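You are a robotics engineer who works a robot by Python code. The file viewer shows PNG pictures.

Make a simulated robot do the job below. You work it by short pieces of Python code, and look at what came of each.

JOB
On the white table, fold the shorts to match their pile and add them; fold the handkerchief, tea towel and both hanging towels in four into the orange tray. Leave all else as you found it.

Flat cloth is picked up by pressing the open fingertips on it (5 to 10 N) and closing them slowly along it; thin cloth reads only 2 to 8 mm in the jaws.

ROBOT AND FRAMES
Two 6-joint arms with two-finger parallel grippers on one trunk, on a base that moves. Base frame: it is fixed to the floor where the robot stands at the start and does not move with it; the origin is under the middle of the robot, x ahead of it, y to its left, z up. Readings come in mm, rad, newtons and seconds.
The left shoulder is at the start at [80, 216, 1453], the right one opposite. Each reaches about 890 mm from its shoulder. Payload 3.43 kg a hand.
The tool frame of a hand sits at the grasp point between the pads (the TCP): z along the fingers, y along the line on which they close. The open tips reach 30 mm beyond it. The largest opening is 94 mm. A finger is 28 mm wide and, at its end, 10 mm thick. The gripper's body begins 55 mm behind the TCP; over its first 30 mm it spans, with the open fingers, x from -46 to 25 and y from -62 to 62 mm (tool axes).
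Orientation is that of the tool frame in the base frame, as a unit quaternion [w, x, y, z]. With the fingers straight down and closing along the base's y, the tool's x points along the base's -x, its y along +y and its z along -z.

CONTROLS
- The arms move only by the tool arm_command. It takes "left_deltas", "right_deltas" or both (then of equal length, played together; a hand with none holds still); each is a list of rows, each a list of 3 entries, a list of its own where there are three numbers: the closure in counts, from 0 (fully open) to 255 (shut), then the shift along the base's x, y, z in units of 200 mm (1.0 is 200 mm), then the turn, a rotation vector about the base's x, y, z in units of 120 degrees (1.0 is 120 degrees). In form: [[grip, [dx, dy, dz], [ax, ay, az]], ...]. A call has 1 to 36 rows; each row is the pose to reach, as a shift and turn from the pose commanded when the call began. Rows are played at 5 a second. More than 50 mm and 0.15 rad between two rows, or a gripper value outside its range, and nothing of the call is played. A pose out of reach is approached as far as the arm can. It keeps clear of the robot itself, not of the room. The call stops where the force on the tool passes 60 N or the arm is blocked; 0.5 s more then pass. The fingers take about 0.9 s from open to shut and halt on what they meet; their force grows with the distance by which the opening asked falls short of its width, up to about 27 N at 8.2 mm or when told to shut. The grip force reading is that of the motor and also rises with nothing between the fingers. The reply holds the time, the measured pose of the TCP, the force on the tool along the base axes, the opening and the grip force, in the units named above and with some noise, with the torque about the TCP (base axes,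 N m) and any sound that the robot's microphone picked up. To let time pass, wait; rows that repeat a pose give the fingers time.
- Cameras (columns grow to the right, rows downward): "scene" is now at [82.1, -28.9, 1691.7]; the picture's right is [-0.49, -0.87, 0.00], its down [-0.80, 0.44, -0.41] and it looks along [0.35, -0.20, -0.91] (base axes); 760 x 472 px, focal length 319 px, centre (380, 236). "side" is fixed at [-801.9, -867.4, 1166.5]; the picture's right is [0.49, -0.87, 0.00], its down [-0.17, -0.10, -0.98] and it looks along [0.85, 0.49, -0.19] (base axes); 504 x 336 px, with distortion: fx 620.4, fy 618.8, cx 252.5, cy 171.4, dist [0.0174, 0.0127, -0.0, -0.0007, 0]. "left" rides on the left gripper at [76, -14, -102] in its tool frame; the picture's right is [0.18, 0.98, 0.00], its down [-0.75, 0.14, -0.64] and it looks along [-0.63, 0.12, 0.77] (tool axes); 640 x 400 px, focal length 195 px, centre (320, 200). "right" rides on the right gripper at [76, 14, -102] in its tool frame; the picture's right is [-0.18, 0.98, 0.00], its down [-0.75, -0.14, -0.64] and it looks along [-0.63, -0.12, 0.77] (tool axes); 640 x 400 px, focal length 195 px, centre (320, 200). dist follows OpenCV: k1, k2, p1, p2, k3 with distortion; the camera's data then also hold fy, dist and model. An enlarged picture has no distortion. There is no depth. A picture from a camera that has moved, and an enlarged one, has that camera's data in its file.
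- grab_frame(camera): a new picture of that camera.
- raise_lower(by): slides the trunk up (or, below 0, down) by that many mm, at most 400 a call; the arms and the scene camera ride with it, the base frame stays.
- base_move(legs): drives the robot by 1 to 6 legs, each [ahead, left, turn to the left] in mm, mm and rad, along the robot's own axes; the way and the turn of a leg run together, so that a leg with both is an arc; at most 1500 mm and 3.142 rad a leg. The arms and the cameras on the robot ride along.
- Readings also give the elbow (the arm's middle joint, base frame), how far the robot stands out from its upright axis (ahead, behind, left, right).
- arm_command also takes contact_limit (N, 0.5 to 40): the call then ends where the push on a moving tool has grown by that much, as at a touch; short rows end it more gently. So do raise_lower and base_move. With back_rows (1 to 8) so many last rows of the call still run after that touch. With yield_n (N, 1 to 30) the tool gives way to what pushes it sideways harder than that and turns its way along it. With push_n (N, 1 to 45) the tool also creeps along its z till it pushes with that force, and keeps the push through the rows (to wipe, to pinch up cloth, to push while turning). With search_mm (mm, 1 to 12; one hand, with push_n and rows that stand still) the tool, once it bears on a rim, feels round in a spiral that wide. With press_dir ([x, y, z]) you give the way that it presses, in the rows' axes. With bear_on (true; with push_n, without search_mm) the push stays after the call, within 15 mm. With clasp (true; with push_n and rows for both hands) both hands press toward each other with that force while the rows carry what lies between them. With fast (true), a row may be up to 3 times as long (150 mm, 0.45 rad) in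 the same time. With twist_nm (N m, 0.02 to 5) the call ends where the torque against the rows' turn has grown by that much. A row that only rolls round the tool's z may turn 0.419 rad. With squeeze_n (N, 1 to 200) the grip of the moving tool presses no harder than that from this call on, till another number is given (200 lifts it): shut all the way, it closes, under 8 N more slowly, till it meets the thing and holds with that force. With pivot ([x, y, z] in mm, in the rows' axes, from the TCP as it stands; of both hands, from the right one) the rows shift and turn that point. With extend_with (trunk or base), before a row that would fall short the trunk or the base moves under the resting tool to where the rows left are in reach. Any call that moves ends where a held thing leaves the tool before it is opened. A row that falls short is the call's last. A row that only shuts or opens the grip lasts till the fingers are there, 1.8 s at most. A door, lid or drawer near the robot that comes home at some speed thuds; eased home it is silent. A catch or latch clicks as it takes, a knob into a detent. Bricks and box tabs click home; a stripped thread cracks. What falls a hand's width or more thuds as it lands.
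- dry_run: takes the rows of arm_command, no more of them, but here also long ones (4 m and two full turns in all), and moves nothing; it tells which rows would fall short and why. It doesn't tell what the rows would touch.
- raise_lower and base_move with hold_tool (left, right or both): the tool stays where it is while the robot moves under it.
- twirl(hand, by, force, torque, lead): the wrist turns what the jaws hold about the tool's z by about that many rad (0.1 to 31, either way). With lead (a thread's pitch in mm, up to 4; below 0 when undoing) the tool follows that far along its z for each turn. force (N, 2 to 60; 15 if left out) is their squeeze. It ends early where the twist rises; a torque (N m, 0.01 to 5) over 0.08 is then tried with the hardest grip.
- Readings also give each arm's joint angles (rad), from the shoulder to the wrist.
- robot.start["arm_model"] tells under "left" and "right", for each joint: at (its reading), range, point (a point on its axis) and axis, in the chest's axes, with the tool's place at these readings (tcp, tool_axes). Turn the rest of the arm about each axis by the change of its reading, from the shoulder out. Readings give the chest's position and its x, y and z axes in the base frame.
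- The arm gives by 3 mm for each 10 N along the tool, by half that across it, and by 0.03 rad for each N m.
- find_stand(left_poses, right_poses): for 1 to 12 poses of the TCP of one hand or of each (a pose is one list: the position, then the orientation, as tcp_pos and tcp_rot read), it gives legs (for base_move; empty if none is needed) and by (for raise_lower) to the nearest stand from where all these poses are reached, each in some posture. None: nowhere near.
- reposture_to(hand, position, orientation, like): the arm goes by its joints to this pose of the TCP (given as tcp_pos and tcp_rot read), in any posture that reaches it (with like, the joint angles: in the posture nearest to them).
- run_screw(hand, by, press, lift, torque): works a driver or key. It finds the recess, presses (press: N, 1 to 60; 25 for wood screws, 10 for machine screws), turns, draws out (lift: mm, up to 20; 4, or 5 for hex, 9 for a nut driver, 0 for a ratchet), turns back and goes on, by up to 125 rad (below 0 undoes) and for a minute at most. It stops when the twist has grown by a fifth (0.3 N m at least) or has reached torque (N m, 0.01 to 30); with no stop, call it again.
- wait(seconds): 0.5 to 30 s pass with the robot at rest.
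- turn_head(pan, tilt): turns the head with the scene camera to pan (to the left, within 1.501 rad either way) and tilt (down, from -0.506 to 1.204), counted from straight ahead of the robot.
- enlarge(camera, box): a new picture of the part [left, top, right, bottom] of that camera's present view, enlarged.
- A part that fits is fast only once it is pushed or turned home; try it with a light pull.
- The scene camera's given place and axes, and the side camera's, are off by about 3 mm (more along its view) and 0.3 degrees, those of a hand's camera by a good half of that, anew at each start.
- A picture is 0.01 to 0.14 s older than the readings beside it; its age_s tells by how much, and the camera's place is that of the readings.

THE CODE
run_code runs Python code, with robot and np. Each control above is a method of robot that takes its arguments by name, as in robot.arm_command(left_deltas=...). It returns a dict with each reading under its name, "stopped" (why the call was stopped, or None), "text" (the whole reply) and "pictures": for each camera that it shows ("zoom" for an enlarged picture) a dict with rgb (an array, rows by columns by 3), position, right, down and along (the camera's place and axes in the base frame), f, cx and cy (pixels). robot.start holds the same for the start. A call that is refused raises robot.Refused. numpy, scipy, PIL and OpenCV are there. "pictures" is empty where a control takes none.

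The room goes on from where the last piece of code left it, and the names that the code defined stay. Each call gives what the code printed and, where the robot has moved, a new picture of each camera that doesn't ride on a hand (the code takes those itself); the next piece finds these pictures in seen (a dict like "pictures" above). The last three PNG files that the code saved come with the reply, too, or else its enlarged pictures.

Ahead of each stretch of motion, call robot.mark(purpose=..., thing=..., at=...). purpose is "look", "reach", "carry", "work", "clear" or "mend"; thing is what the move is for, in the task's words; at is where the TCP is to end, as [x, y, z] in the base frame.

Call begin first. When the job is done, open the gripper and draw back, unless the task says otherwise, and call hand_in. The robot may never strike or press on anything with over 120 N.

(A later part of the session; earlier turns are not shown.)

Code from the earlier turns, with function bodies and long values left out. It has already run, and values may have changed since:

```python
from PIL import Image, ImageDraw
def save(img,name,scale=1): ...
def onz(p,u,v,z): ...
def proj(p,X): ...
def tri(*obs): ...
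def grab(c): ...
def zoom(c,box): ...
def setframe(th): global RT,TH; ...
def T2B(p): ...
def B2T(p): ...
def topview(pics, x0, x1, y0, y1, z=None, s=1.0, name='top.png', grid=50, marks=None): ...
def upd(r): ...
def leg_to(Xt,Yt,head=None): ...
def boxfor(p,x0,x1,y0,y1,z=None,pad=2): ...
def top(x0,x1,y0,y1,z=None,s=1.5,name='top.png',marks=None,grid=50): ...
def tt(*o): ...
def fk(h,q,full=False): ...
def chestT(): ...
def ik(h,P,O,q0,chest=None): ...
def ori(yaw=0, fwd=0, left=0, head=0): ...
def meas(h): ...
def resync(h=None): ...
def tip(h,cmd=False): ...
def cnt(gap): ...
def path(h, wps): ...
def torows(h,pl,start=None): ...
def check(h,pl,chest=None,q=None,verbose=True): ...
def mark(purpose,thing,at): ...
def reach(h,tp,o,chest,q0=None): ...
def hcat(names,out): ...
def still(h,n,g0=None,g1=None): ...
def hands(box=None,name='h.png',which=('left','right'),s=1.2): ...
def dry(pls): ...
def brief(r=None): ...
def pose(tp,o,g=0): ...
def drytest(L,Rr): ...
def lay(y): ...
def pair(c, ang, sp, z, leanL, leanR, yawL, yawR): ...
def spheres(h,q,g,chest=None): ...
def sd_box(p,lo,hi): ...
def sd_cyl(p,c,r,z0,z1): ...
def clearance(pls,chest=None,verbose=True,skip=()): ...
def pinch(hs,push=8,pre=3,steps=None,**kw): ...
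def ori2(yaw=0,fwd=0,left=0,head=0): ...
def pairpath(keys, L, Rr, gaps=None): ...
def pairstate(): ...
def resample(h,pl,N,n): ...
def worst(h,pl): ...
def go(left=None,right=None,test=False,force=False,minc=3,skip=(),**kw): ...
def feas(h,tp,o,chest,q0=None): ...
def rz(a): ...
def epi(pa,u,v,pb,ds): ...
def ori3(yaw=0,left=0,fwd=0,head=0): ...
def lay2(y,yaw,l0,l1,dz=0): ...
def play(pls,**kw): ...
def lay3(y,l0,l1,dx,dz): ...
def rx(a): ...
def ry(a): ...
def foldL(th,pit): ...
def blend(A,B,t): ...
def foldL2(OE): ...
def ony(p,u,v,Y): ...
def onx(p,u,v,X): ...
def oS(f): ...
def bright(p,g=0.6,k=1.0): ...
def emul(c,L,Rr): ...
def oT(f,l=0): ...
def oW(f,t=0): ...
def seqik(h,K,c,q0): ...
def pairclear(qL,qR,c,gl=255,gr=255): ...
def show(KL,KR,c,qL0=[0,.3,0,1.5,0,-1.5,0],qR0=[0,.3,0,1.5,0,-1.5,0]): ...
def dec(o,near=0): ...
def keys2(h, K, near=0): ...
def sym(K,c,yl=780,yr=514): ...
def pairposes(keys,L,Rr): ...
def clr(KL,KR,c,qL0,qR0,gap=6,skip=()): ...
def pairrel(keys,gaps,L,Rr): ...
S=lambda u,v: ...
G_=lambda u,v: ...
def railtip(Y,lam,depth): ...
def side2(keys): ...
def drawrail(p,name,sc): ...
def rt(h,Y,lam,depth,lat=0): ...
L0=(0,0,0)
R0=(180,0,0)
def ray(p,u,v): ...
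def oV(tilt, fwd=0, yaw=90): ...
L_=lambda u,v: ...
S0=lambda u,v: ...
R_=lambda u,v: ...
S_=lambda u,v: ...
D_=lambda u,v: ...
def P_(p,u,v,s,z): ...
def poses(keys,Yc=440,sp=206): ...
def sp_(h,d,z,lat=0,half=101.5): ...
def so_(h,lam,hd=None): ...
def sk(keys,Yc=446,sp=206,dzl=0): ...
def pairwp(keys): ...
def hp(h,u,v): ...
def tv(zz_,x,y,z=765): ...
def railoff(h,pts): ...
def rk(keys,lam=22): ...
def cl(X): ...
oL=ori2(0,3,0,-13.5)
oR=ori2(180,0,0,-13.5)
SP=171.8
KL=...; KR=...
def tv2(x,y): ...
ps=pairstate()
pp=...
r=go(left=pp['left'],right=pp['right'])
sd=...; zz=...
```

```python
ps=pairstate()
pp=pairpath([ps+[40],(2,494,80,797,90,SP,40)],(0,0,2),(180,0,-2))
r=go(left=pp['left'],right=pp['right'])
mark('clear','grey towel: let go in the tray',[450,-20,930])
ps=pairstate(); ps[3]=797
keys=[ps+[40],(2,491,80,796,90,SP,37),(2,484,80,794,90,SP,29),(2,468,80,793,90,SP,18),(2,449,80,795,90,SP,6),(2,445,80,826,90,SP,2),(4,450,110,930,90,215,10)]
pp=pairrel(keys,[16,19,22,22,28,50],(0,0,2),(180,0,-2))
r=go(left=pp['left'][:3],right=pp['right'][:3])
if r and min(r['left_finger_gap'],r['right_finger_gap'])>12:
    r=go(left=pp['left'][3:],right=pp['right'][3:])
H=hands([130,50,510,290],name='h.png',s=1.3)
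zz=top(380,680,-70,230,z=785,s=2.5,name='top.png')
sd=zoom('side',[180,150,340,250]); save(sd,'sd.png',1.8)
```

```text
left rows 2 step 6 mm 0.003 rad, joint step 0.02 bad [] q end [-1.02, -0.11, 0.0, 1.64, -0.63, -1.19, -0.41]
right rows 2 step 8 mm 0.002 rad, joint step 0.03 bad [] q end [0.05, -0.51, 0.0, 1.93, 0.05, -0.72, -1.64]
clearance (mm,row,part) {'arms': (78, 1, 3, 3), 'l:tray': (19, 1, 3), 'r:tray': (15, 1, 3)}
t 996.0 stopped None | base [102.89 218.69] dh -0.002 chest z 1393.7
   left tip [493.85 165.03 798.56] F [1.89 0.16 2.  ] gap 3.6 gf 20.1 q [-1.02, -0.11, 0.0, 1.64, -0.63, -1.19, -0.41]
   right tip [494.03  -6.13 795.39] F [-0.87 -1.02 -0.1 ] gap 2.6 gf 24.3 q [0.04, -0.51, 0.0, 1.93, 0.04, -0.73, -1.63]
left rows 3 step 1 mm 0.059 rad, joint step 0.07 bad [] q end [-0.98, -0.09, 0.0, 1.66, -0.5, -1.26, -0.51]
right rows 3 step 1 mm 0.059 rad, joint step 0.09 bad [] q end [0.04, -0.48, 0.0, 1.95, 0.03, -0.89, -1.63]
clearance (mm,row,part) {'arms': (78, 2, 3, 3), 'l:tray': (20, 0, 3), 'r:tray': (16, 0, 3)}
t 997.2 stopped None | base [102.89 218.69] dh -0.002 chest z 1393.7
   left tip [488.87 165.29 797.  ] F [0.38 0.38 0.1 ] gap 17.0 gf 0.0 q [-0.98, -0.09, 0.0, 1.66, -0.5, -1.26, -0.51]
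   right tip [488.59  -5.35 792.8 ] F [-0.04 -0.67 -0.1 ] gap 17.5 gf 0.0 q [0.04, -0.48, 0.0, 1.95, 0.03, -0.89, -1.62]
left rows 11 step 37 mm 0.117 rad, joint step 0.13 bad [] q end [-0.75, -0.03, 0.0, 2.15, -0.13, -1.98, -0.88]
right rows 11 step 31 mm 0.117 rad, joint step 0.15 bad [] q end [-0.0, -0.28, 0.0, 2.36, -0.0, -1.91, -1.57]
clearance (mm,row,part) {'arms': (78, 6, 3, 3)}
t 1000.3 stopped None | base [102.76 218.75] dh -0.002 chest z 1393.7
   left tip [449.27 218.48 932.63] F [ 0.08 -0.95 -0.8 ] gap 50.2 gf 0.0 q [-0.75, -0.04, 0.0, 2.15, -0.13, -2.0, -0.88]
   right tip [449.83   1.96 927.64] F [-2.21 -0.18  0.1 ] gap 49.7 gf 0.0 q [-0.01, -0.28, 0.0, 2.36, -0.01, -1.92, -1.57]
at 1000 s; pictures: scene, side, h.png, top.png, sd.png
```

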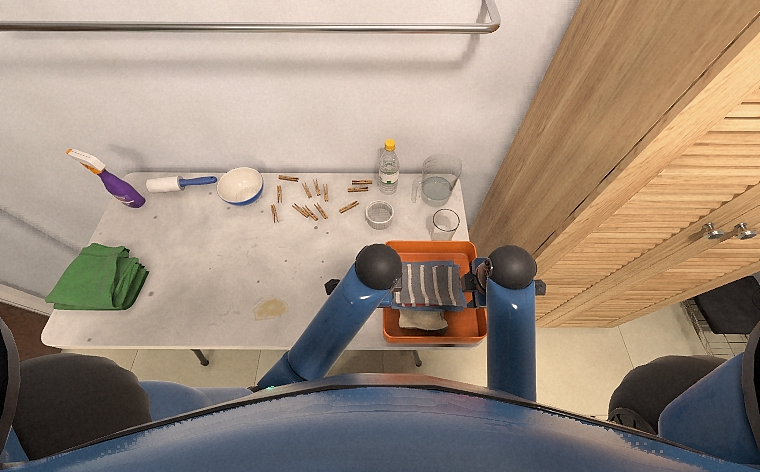

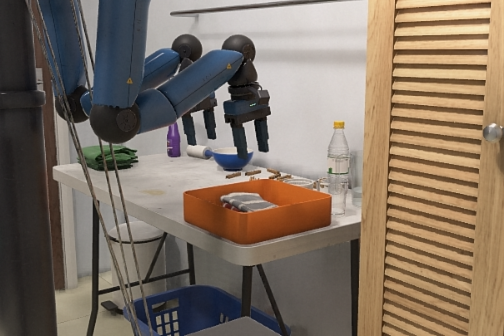

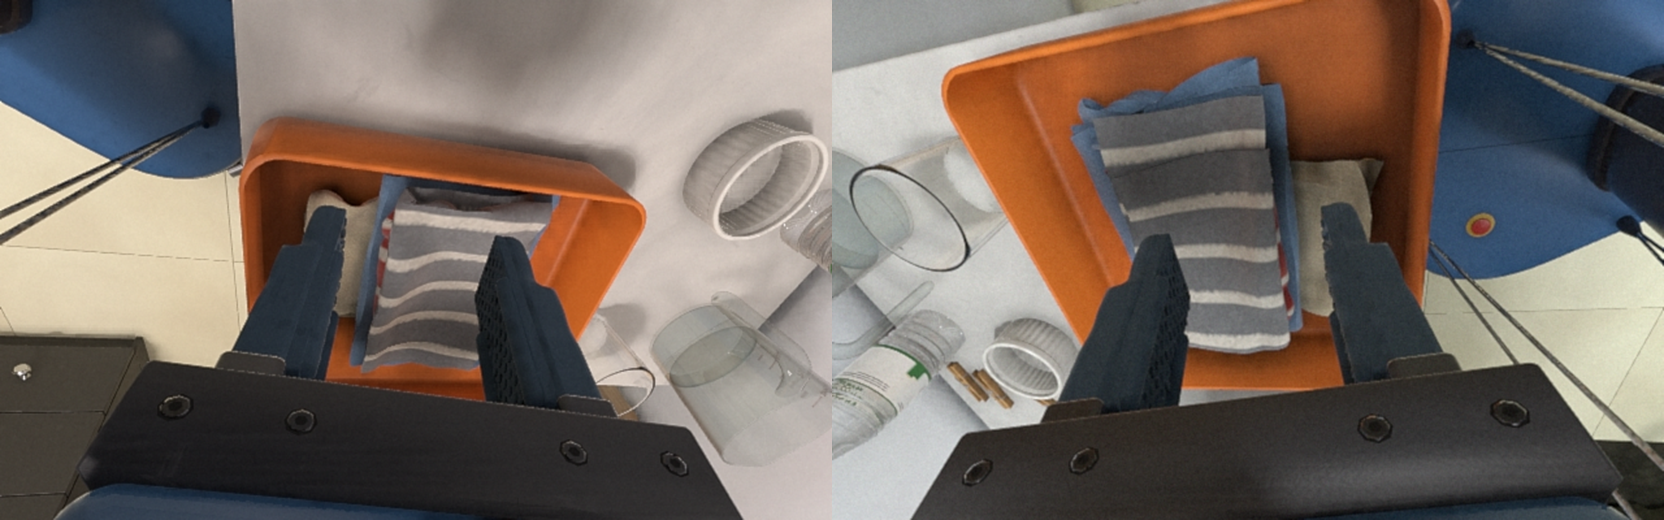

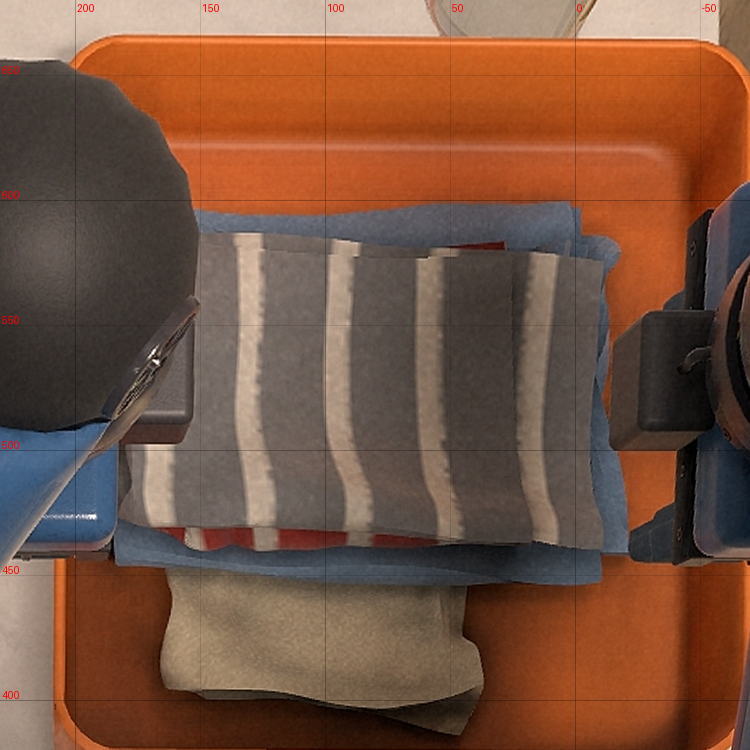

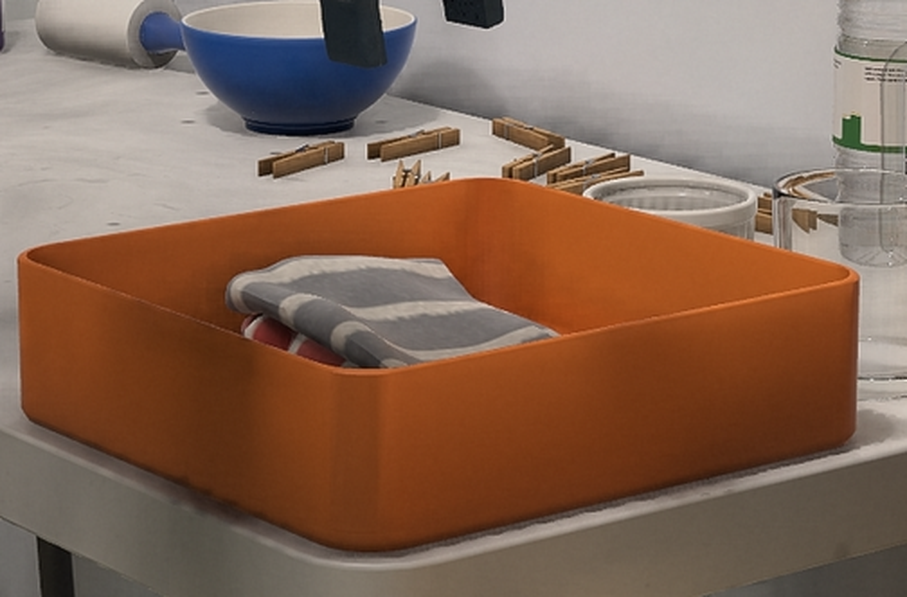

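```python
mark('clear','the orange tray',[440,400,950])
r=go(left=[(6,[440,400,950],ori2(-90,16,0,0),94)],right=[(6,[430,-10,965],ori2(90,18,0,0),94)])
p=grab('scene'); save(p,'now.png',1.4)
s0=robot.start['pictures']['scene']
a=topview([s0],340,1000,-110,1180,z=740,s=1.0,name='t0.png',grid=100)
z1=zoom('scene',[30,130,270,360]); z2=zoom('scene',[260,130,500,360])
b=topview([p,z1,z2],340,1000,-110,1180,z=740,s=1.0,name='t1.png',grid=100)
Image.fromarray(np.vstack([np.array(Image.open('t0.png').convert('RGB')),np.array(Image.open('t1.png').convert('RGB'))])).save('cmp.png')
zt=zoom('scene',[370,230,500,355]); save(zt,'tray.png',1.3)
zp=zoom('side',[65,135,150,180]); save(zp,'pile.png',1.5)
hcat(['tray.png','pile.png'],'end.png')
Image.open('cmp.png').save('cmp2.png'); Image.open('now.png').save('now2.png')
```

```text
left rows 6 step 30 mm 0.018 rad, joint step 0.14 bad [] q end [-0.17, -0.35, 0.0, 2.48, -0.05, -1.85, -1.42]
right rows 6 step 8 mm 0.024 rad, joint step 0.03 bad [] q end [0.06, -0.39, 0.0, 2.55, 0.02, -1.84, -1.63]
clearance (mm,row,part) {'arms': (154, 0, 3, 3)}
t 1002.1 stopped None | base [102.8  218.65] dh -0.002 chest z 1393.7
   left tip [439.75 399.6  949.69] F [1.09 0.25 0.  ] gap 94.1 gf 0.1 q [-0.17, -0.36, 0.0, 2.48, -0.05, -1.84, -1.43]
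   right tip [430.32  -9.44 965.39] F [ 1.71  0.84 -0.6 ] gap 94.1 gf 0.1 q [0.06, -0.4, 0.0, 2.55, 0.03, -1.84, -1.62]
at 1002 s; pictures: scene, side, end.png, cmp2.png, now2.png
```

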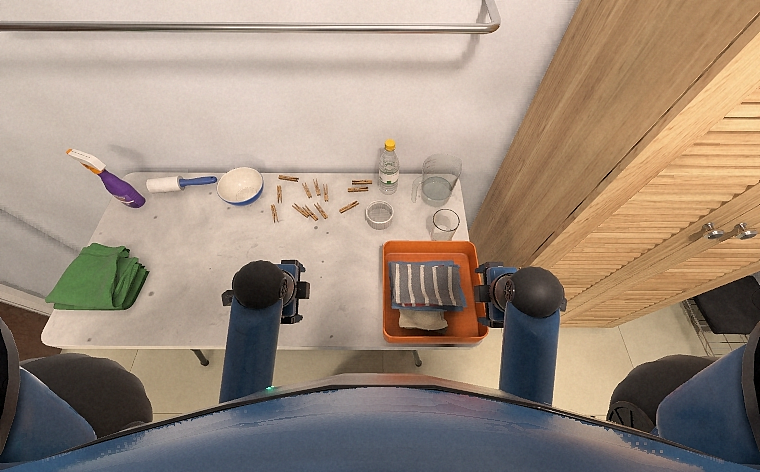

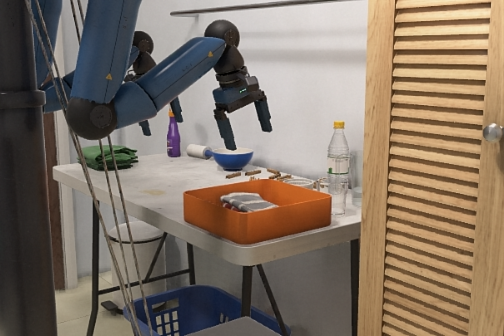

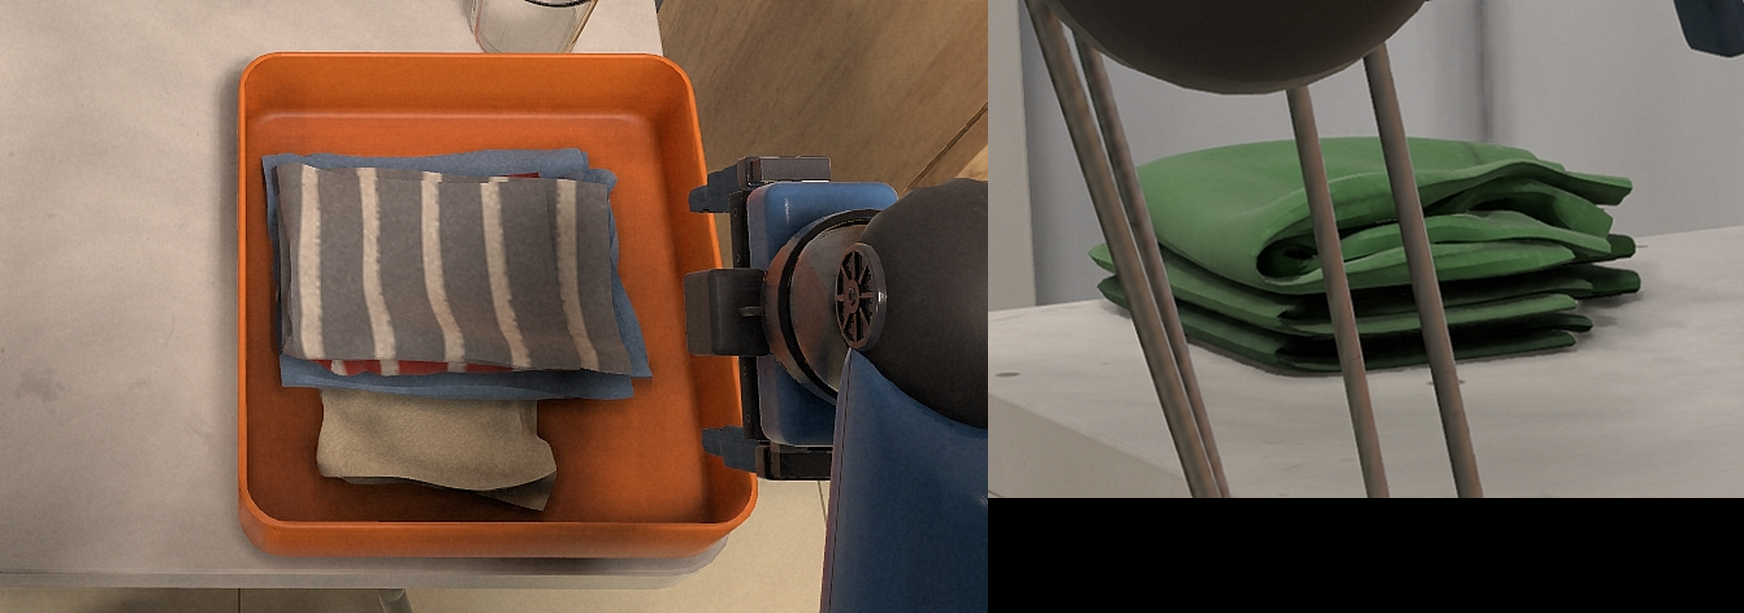

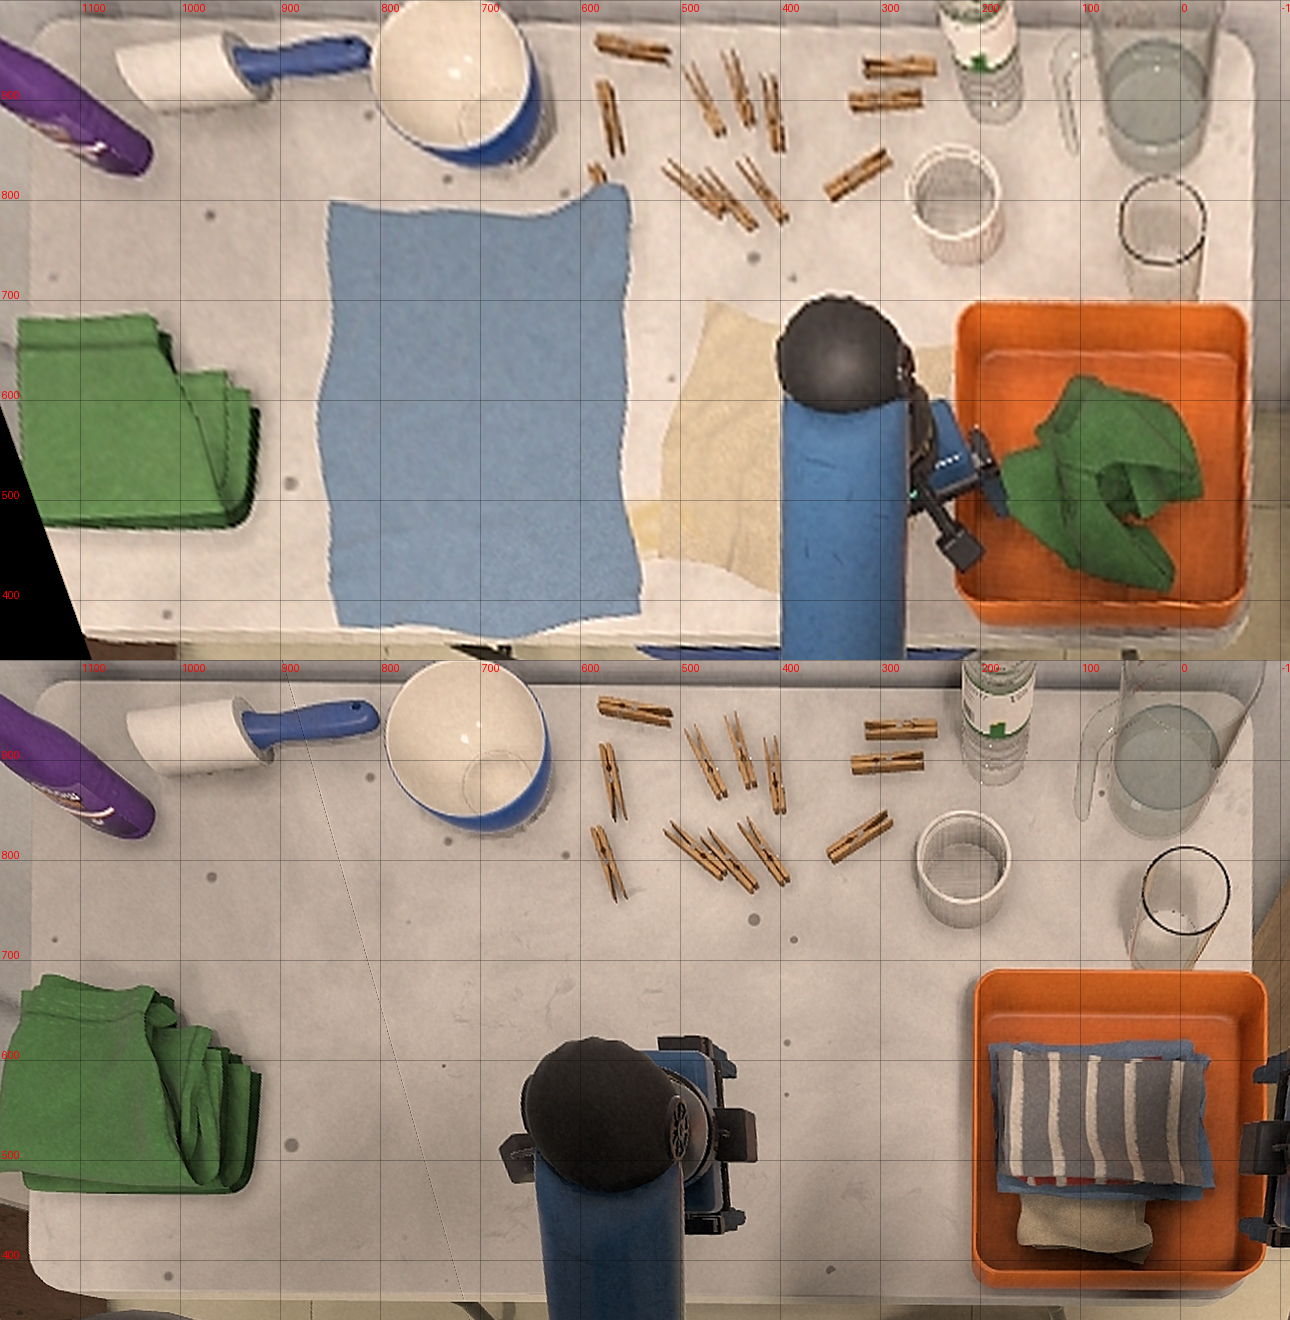

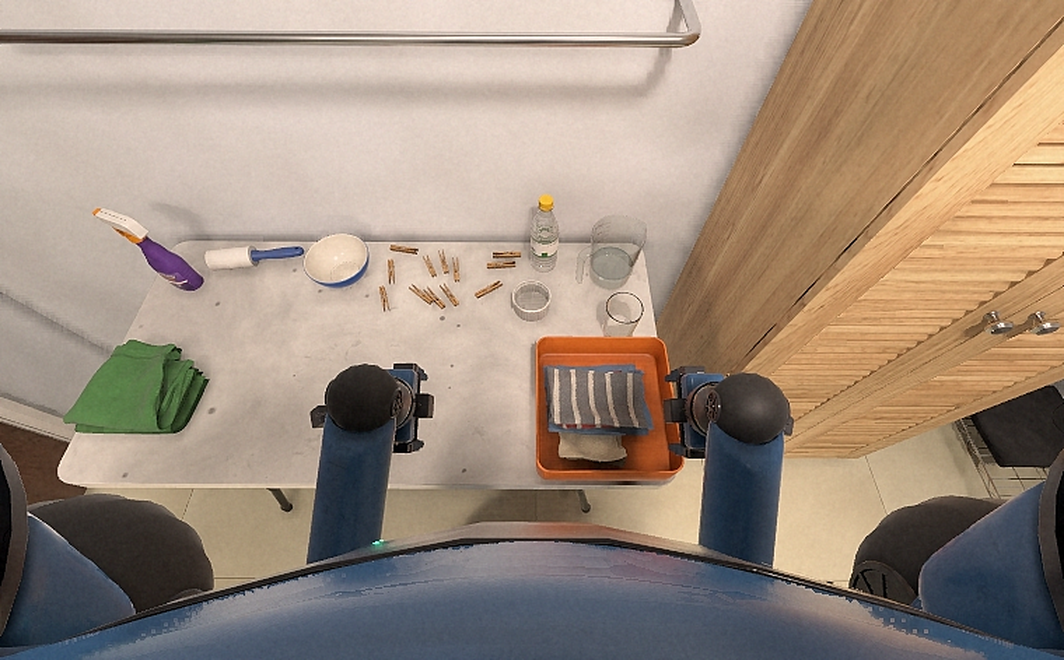

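Request:
hand_in()

```text
Handed in.
```

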